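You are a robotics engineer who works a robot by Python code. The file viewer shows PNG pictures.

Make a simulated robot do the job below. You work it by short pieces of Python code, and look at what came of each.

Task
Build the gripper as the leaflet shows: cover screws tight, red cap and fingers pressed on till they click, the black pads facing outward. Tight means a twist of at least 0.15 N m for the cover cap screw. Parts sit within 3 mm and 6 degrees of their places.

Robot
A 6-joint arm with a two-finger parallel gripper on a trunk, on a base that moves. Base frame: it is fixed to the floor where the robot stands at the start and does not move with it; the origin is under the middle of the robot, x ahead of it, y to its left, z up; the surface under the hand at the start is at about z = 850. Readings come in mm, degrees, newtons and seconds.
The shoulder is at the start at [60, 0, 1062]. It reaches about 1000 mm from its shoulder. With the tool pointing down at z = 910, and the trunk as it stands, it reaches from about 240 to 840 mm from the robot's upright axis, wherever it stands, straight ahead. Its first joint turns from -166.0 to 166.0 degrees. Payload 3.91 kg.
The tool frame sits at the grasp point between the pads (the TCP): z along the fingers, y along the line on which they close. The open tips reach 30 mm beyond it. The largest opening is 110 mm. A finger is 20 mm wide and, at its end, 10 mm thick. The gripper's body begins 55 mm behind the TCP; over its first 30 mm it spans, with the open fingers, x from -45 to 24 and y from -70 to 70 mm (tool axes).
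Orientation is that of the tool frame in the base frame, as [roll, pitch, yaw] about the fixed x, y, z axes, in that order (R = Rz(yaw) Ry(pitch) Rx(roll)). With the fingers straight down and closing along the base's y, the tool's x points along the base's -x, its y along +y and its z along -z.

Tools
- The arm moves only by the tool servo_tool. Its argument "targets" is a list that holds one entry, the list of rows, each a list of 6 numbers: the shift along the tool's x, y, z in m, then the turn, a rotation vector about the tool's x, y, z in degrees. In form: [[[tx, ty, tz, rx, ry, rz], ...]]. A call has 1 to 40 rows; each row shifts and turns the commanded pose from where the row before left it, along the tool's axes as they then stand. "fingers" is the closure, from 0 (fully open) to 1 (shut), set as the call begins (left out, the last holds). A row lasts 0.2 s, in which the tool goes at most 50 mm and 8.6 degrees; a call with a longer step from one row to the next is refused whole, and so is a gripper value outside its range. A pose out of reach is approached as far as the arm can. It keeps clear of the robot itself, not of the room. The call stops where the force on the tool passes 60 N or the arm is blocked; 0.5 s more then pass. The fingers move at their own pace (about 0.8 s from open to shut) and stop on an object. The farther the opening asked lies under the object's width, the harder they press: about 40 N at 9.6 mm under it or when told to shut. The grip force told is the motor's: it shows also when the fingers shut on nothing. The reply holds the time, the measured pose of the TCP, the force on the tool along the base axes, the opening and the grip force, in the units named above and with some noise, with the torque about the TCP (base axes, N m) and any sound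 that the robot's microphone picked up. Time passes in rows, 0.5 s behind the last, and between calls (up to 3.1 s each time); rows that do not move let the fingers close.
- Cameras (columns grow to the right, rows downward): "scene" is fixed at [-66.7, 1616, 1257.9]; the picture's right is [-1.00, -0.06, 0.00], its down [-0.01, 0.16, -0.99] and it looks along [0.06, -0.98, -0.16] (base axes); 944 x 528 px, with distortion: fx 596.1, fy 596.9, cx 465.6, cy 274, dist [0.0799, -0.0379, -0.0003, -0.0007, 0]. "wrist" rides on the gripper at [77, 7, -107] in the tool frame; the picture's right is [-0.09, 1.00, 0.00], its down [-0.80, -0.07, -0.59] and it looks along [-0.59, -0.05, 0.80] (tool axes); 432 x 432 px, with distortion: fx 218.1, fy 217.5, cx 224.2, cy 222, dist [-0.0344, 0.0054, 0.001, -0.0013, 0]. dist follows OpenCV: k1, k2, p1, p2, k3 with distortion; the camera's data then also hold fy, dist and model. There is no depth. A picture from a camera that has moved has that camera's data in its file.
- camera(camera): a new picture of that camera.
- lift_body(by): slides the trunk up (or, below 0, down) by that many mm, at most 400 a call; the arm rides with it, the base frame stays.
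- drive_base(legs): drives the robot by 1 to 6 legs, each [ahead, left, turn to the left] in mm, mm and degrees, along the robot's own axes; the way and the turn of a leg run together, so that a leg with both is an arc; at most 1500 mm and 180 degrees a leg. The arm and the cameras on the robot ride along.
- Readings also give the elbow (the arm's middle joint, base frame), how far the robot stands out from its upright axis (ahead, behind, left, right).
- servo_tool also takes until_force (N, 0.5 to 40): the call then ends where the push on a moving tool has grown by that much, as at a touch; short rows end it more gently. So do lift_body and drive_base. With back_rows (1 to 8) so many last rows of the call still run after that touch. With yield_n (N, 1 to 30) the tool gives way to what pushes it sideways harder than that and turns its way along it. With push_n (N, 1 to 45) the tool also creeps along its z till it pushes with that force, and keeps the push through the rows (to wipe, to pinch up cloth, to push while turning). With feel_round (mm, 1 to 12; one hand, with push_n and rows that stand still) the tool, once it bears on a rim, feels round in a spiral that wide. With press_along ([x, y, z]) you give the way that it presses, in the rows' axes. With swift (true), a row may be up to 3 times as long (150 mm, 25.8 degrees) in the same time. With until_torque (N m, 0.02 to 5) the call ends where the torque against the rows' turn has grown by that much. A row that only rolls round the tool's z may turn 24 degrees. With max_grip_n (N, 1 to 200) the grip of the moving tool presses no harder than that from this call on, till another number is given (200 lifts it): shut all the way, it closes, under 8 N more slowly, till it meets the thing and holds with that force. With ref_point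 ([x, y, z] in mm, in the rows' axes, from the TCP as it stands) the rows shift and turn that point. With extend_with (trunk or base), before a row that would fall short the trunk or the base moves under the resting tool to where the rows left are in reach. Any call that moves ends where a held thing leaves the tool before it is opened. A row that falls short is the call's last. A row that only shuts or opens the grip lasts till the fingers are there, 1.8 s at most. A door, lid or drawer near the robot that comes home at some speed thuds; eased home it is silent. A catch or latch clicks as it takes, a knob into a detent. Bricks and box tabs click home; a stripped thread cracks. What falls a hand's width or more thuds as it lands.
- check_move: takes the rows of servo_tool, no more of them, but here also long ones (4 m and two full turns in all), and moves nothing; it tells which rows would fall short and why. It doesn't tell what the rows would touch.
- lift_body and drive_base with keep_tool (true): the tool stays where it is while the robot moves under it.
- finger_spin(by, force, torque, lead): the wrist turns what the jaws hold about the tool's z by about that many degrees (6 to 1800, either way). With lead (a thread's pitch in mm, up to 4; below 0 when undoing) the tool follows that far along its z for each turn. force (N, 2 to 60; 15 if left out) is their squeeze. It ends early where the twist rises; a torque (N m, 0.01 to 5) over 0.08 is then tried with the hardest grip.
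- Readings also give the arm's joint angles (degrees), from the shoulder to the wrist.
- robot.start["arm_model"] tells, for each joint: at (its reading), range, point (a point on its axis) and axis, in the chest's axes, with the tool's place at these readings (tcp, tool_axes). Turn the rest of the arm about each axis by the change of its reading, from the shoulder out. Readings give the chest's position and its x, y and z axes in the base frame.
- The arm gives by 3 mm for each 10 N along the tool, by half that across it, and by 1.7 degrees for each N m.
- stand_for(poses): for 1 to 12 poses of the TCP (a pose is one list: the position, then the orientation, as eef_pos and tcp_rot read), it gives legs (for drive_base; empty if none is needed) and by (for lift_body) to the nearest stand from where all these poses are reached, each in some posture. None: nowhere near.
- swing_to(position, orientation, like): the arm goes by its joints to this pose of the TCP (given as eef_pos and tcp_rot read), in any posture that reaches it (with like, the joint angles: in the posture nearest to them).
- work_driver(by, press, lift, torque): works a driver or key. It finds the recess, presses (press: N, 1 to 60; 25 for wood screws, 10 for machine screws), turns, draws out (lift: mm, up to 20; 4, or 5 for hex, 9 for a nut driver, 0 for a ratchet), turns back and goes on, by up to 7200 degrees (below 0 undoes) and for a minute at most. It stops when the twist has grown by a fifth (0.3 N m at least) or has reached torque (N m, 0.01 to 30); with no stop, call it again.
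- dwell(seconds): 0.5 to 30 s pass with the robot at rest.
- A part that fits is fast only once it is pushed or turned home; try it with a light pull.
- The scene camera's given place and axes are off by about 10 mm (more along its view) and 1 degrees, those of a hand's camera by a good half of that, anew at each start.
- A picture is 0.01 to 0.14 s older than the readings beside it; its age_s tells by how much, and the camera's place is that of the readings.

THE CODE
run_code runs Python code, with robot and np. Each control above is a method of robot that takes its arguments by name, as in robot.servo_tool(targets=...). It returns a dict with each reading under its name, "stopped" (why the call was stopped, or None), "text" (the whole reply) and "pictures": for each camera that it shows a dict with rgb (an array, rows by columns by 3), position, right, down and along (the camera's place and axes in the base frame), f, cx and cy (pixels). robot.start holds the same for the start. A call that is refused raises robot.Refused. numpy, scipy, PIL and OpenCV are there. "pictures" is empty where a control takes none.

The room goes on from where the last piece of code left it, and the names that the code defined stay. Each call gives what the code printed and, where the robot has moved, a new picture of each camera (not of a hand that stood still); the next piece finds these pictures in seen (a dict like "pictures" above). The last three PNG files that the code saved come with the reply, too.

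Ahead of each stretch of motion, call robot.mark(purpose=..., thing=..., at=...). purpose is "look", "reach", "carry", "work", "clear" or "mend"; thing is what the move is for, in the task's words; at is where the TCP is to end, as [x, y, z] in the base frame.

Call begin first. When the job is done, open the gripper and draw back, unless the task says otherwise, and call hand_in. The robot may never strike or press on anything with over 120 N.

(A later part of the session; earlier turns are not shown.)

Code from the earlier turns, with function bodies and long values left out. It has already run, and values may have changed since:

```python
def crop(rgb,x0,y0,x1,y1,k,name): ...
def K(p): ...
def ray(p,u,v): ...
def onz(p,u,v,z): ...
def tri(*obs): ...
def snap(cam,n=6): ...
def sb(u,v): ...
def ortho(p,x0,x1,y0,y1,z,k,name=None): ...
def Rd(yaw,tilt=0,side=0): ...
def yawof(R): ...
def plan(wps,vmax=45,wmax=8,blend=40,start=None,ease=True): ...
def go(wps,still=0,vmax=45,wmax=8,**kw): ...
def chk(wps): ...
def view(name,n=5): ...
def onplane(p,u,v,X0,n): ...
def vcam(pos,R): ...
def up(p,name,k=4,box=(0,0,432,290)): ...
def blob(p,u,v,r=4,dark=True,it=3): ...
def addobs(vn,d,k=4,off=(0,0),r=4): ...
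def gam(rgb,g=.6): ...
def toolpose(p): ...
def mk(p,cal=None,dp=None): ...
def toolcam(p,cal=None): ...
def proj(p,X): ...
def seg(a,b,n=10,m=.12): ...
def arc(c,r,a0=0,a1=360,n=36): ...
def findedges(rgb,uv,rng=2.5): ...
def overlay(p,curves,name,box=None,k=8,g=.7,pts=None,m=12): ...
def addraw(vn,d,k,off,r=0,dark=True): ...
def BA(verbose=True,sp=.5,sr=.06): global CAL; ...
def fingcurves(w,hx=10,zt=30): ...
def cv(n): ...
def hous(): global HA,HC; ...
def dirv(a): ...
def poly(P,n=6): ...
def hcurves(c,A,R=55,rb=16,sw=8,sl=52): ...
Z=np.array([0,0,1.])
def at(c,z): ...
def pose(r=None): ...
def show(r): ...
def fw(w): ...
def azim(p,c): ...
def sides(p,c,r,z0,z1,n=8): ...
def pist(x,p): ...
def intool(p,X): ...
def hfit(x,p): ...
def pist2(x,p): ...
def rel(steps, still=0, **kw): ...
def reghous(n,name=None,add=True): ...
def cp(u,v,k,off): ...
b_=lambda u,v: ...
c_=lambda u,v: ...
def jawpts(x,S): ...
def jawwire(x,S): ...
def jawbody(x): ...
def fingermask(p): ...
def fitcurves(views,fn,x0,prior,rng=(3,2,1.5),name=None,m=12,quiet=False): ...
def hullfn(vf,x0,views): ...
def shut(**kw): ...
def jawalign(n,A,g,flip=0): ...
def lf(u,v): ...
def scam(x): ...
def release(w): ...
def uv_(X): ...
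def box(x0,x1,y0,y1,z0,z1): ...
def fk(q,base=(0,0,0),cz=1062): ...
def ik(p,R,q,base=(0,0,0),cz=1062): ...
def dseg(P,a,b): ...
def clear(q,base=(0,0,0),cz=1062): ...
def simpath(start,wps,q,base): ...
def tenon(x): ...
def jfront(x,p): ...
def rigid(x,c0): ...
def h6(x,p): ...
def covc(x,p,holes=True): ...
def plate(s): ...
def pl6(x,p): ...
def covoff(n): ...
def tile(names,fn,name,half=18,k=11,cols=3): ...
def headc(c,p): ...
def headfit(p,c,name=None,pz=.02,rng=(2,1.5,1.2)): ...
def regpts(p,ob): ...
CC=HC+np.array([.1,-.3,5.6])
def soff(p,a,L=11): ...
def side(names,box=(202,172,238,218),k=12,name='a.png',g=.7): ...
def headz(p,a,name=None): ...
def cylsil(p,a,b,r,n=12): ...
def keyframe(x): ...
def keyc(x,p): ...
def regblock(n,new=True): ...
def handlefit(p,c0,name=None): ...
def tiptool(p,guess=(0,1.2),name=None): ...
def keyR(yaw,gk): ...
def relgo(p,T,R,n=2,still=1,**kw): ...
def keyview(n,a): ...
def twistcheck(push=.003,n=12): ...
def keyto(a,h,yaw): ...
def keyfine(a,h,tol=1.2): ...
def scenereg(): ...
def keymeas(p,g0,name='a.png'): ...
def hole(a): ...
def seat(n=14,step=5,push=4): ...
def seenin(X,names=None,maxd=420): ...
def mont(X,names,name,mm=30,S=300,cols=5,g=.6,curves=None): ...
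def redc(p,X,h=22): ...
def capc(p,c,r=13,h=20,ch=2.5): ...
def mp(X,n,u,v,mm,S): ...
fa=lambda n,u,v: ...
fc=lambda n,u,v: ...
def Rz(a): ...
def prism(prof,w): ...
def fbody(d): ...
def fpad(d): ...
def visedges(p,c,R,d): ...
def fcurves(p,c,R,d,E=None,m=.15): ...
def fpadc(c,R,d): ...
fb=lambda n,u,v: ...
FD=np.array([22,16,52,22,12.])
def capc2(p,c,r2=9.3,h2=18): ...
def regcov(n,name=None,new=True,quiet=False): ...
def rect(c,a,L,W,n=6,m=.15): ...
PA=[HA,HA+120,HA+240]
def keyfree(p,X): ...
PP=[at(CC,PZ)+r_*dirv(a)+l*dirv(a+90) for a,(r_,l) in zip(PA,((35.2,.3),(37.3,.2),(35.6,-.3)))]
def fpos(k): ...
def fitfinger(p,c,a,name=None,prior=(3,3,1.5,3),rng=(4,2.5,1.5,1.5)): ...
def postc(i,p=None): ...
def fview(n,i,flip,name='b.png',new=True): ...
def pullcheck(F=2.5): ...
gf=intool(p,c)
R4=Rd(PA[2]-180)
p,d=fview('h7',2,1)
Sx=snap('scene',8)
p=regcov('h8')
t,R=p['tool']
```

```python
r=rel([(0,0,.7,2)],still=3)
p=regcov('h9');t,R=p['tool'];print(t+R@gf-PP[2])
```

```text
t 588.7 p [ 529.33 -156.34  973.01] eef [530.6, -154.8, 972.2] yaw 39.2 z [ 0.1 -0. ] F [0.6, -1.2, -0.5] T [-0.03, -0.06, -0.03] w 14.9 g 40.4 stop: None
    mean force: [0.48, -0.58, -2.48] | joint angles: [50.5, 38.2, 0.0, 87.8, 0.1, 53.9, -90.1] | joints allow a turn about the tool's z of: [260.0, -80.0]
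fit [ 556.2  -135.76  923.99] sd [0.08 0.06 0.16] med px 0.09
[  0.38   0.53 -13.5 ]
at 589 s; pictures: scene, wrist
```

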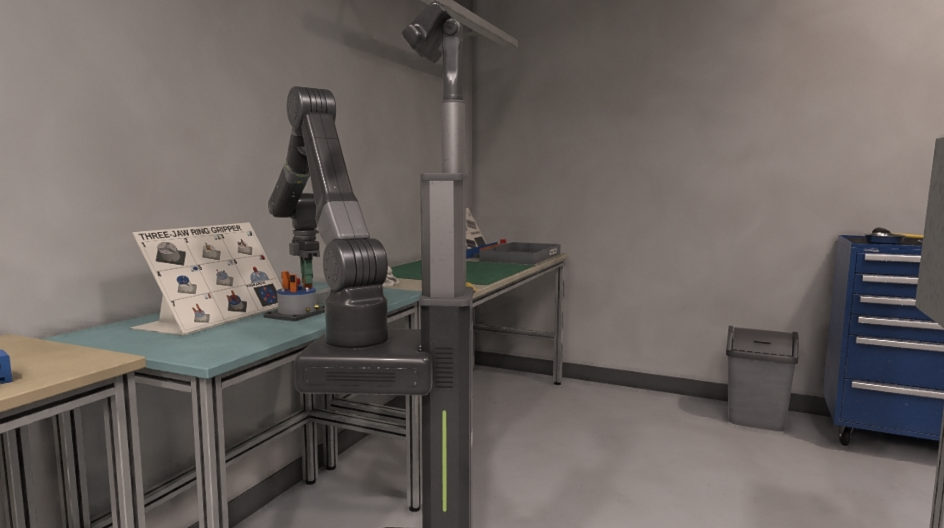

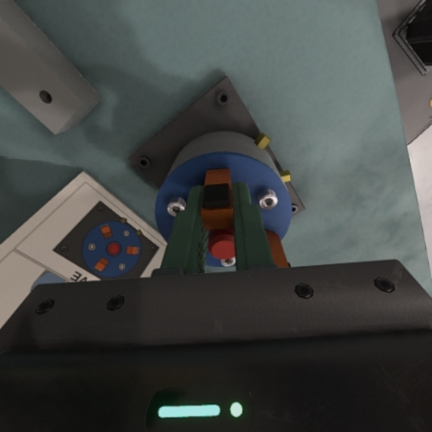

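```python
p0,R0_=pose()
robot.mark(purpose='clear',thing='third finger',at=[float(v) for v in p0+125*Z])
show(release(32))
rows=plan([(p0+125*Z,R0_,22)])
zs=np.cumsum([-r_[2]*1000 for r_ in rows]);k=int(np.argmax(zs>55))+1
show(robot.servo_tool(targets=[rows[:k]]))
show(robot.servo_tool(targets=[rows[k:]+[[0.]*6]*2],fingers=0))
p=regcov('z1');res=[]
for i in range(3):
    c0=at(PP[i],925.);E=visedges(p,c0,Rz(PA[i]),FD)
    x=fitcurves([p],lambda x,p:fcurves(p,np.array(x[:3]),Rz(x[3]),FD,E),[*c0,PA[i]],[2,2,2,3],rng=(2,1.5,1.5),quiet=True);res.append(x)
    dd=x[:3]-CC;print(i,'r',dd@dirv(PA[i]),'tan',dd@dirv(PA[i]+90),'z',dd[2],'yaw err',x[3]-PA[i])
cur=sum([fcurves(p,at(CC,925)+36*dirv(a),Rz(a),FD,m=0) for a in PA],[])+capc(p,at(CC,939),12,17.55)+sum([headc(hole(a)+8*Z,p) for a in(60,180,300)],[])
overlay(p,cur,'a.png',m=22);u=proj(p,CC+15*Z)[0].astype(int);crop(gam(p['rgb'],.65),u[0]-65,u[1]-65,u[0]+65,u[1]+65,8,'b.png')
Sx=snap('scene',8);crop(gam(Sx['rgb'],.7),262,255,332,325,14,'c.png')
```

```text
t 589.5 p [ 528.17 -156.15  973.31] eef [529.3, -154.4, 972.8] yaw 39.1 z [0.1 0.1] F [-0.7, 0.0, 0.2] T [-0.01, 0.01, 0.03] w 32.0 g 0.0 stop: None
    mean force: [0.56, -0.28, -0.78] | joint angles: [50.6, 38.1, 0.0, 87.8, 0.1, 54.1, -90.1] | joints allow a turn about the tool's z of: [260.0, -80.0]
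t 590.7 p [ 530.5  -154.86 1034.78] eef [531.2, -152.8, 1035.5] yaw 39.1 z [0.1 0.1] F [-0.5, -0.5, -0.3] T [-0.03, 0.02, -0.01] w 32.0 g 0.1 stop: None
    joint angles: [50.3, 32.9, 0.0, 84.5, 0.1, 62.6, -89.8] | joints allow a turn about the tool's z of: [260.0, -80.0]
t 592.0 p [ 529.74 -155.81 1098.26] eef [529.2, -154.5, 1099.2] yaw 39.1 z [-0. -0.] F [-0.6, -0.8, 0.6] T [0.01, 0.02, 0.0] w 109.7 g 0.2 stop: None
    mean force: [-0.2, 0.35, 0.14] | joint angles: [50.5, 28.6, 0.0, 79.4, 0.0, 71.9, -90.0] | joints allow a turn about the tool's z of: [260.0, -80.0]
fit [ 556.65 -134.75  923.09] sd [0.13 0.1  0.31] med px 0.12
0 r 35.61787500230632 tan 0.17635968144479816 z 1.5889363230481877 yaw err -0.19204206786798395
1 r 37.25933224825234 tan -0.13639358809801091 z 2.173391784738328 yaw err 1.638350353990873
2 r 37.33171065415635 tan -0.7006627779792143 z 9.127625835850267 yaw err 0.029554219345470756
a.png box (163, 103, 285, 230) k 9
at 592 s; pictures: scene, wrist, a.png, b.png, c.png
```

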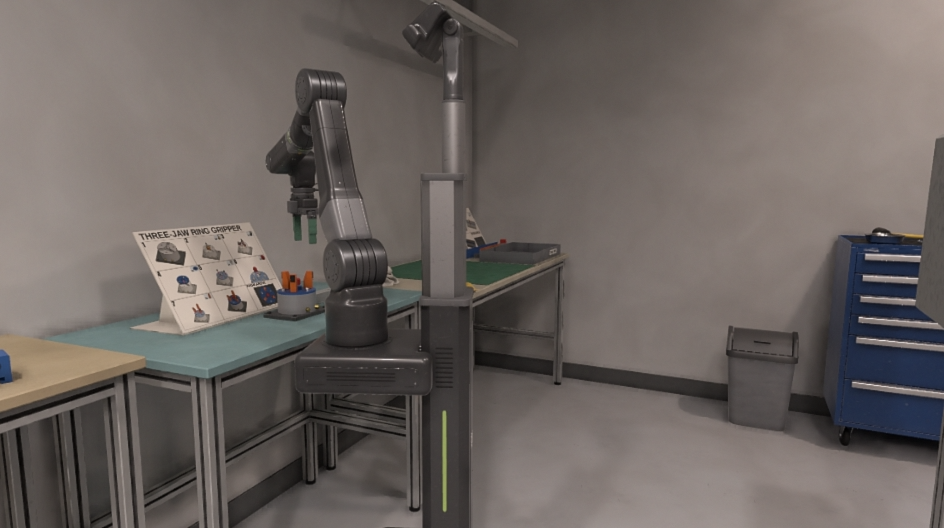

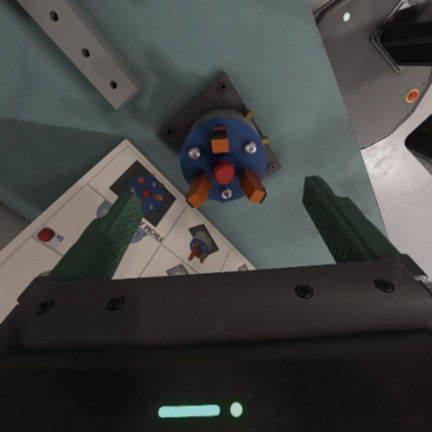

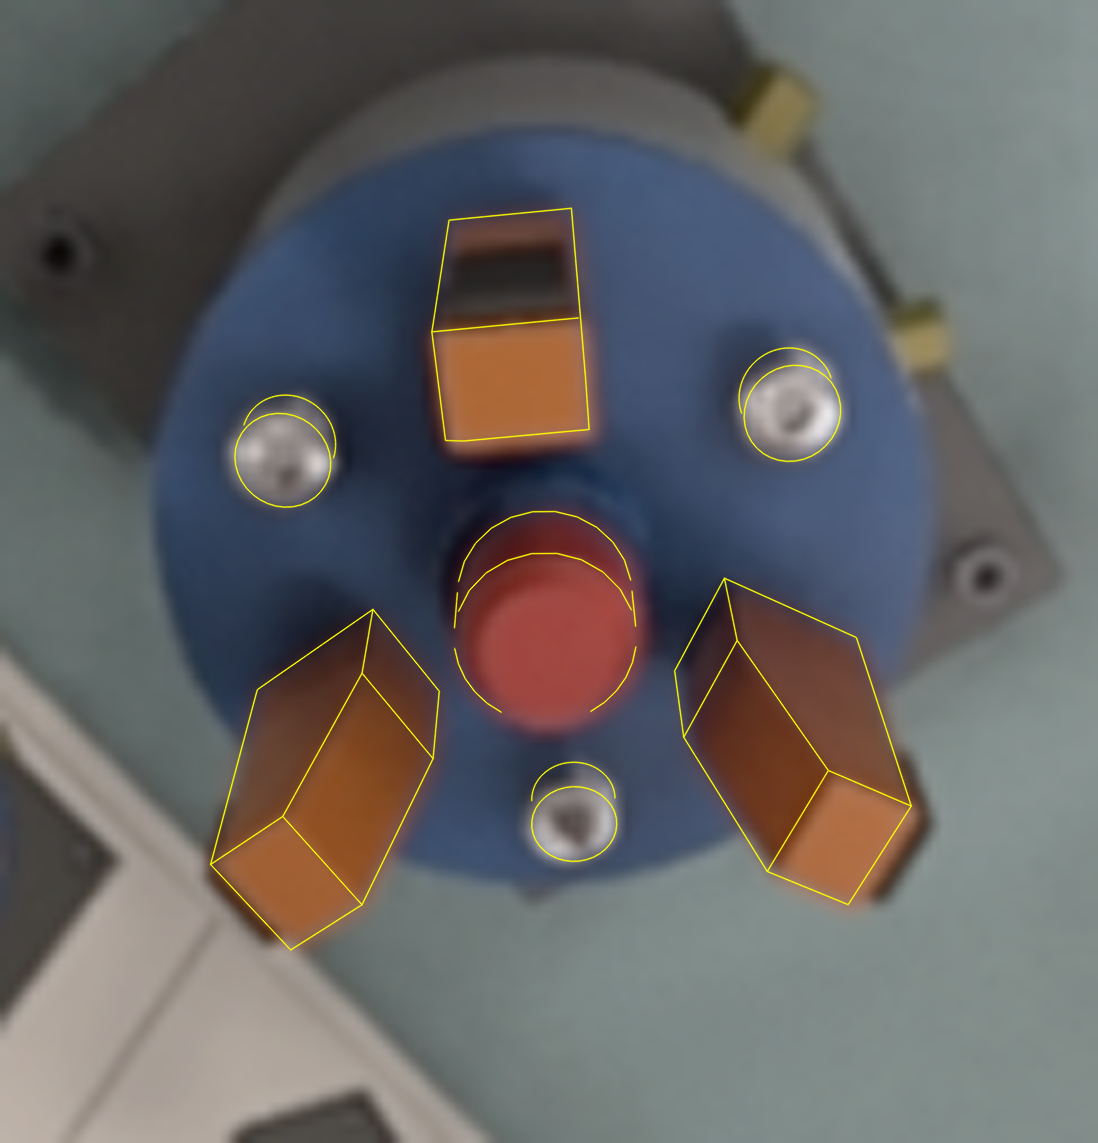

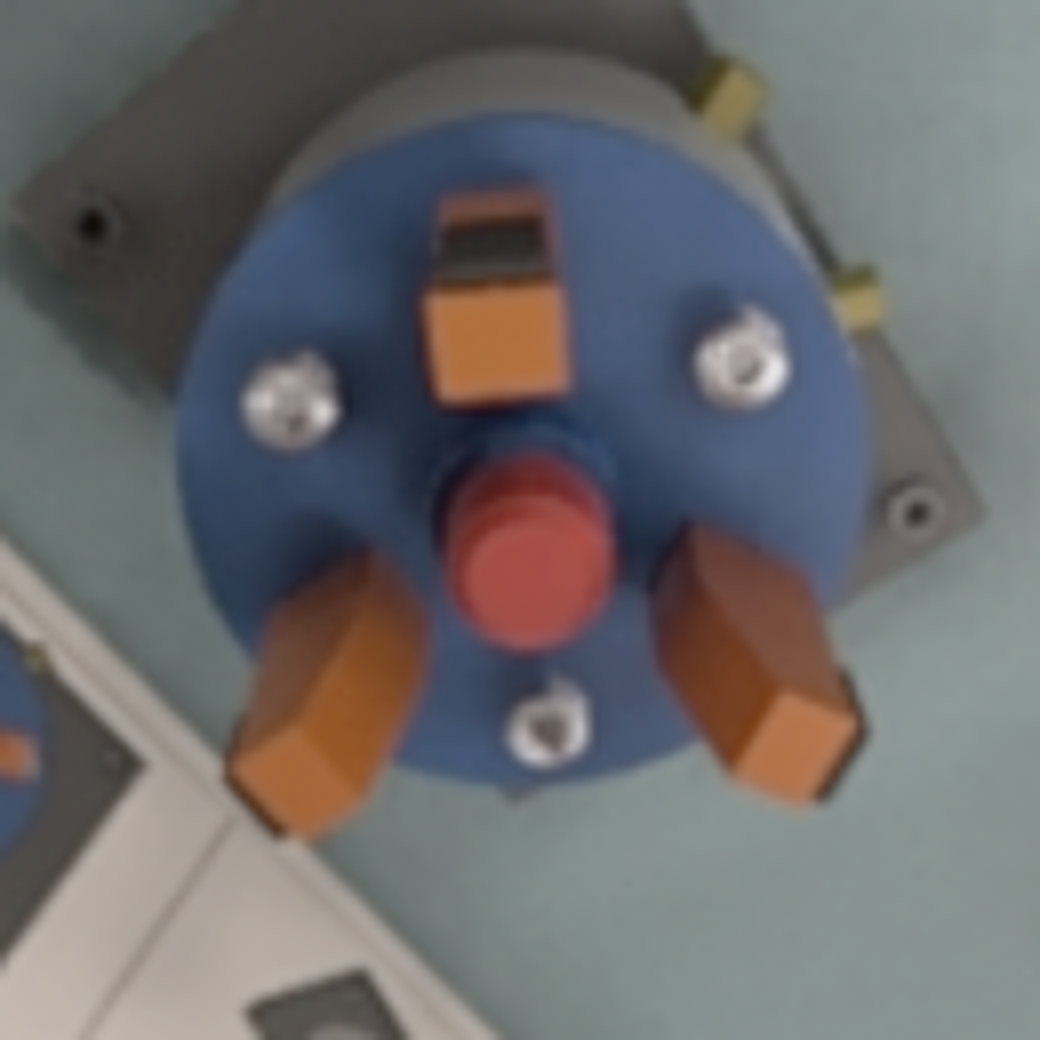

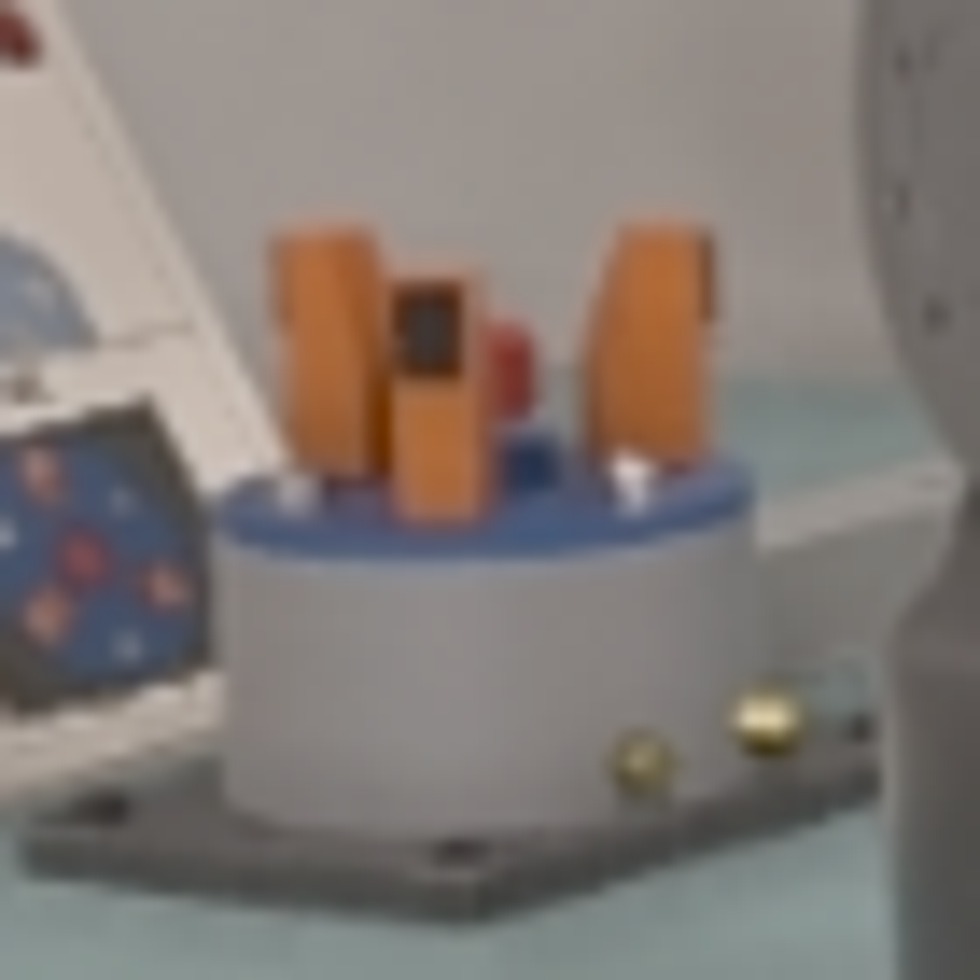

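```python
q,xs=scenereg();print(xs)
for i in range(3):
    c0=at(PP[i],925.);Es={id(v):visedges(v,c0,Rz(PA[i]),FD) for v in(p,q)}
    x=fitcurves([p,q],lambda x,v:fcurves(v,np.array(x[:3]),Rz(x[3]),FD,Es[id(v)]),[*c0,PA[i]],[2,2,3,3],rng=(1.5,1.2,1.),quiet=True)
    dd=x[:3]-CC;print(i,'r %.1f tan %.1f z %.1f yaw err %.1f'%(dd@dirv(PA[i]),dd@dirv(PA[i]+90),dd[2],x[3]-PA[i]))
overlay(q,sum([fcurves(q,at(CC,925)+36*dirv(a),Rz(a),FD,m=0) for a in PA],[])+capc(q,at(CC,939),12,17.55)+[arc(CC,56)],'a.png',box=(272,264,322,306),k=22)
```

```text
[-1.08  0.14]
0 r 35.8 tan 0.4 z 0.9 yaw err 0.6
1 r 37.7 tan -0.7 z 1.1 yaw err 2.1
2 r 35.4 tan -0.3 z 1.5 yaw err 2.1
a.png box (272, 264, 322, 306) k 22
at 592 s; pictures: a.png
```

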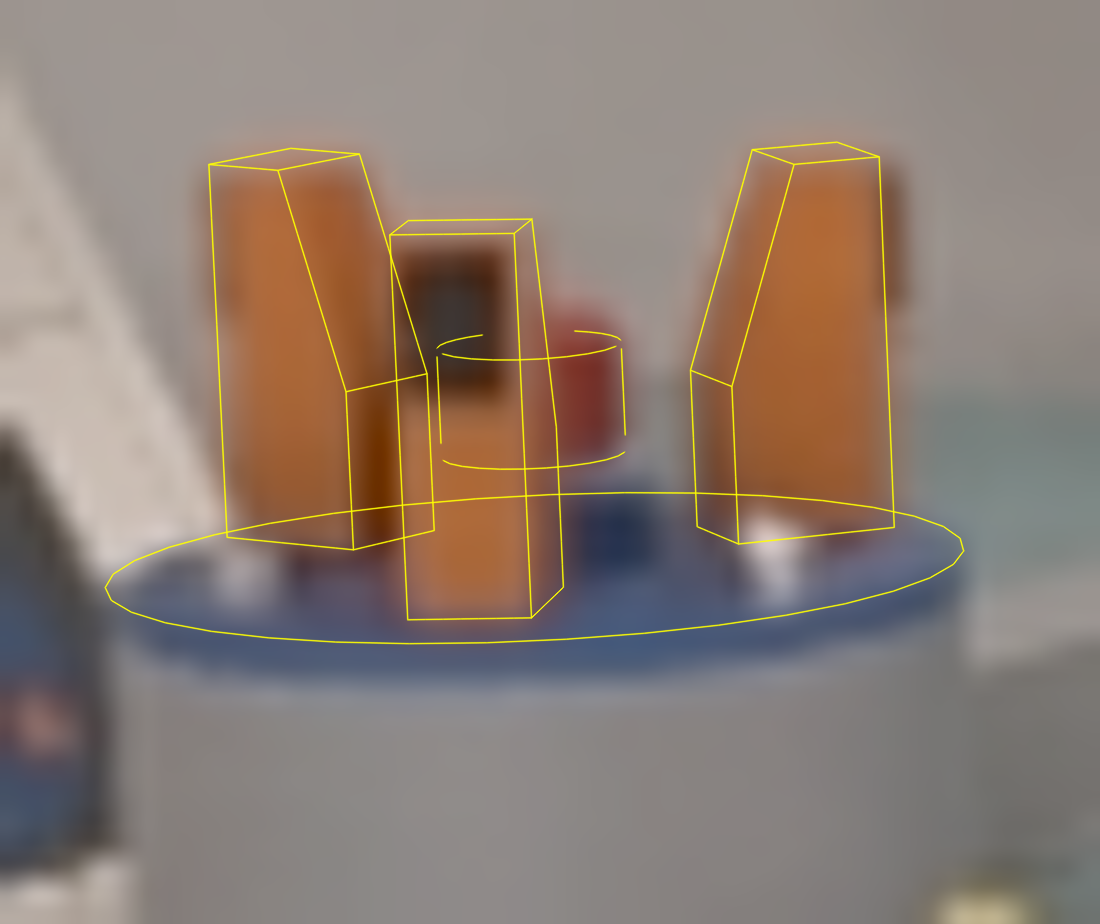

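Request:
hand_in()

```text
Handed in.
```

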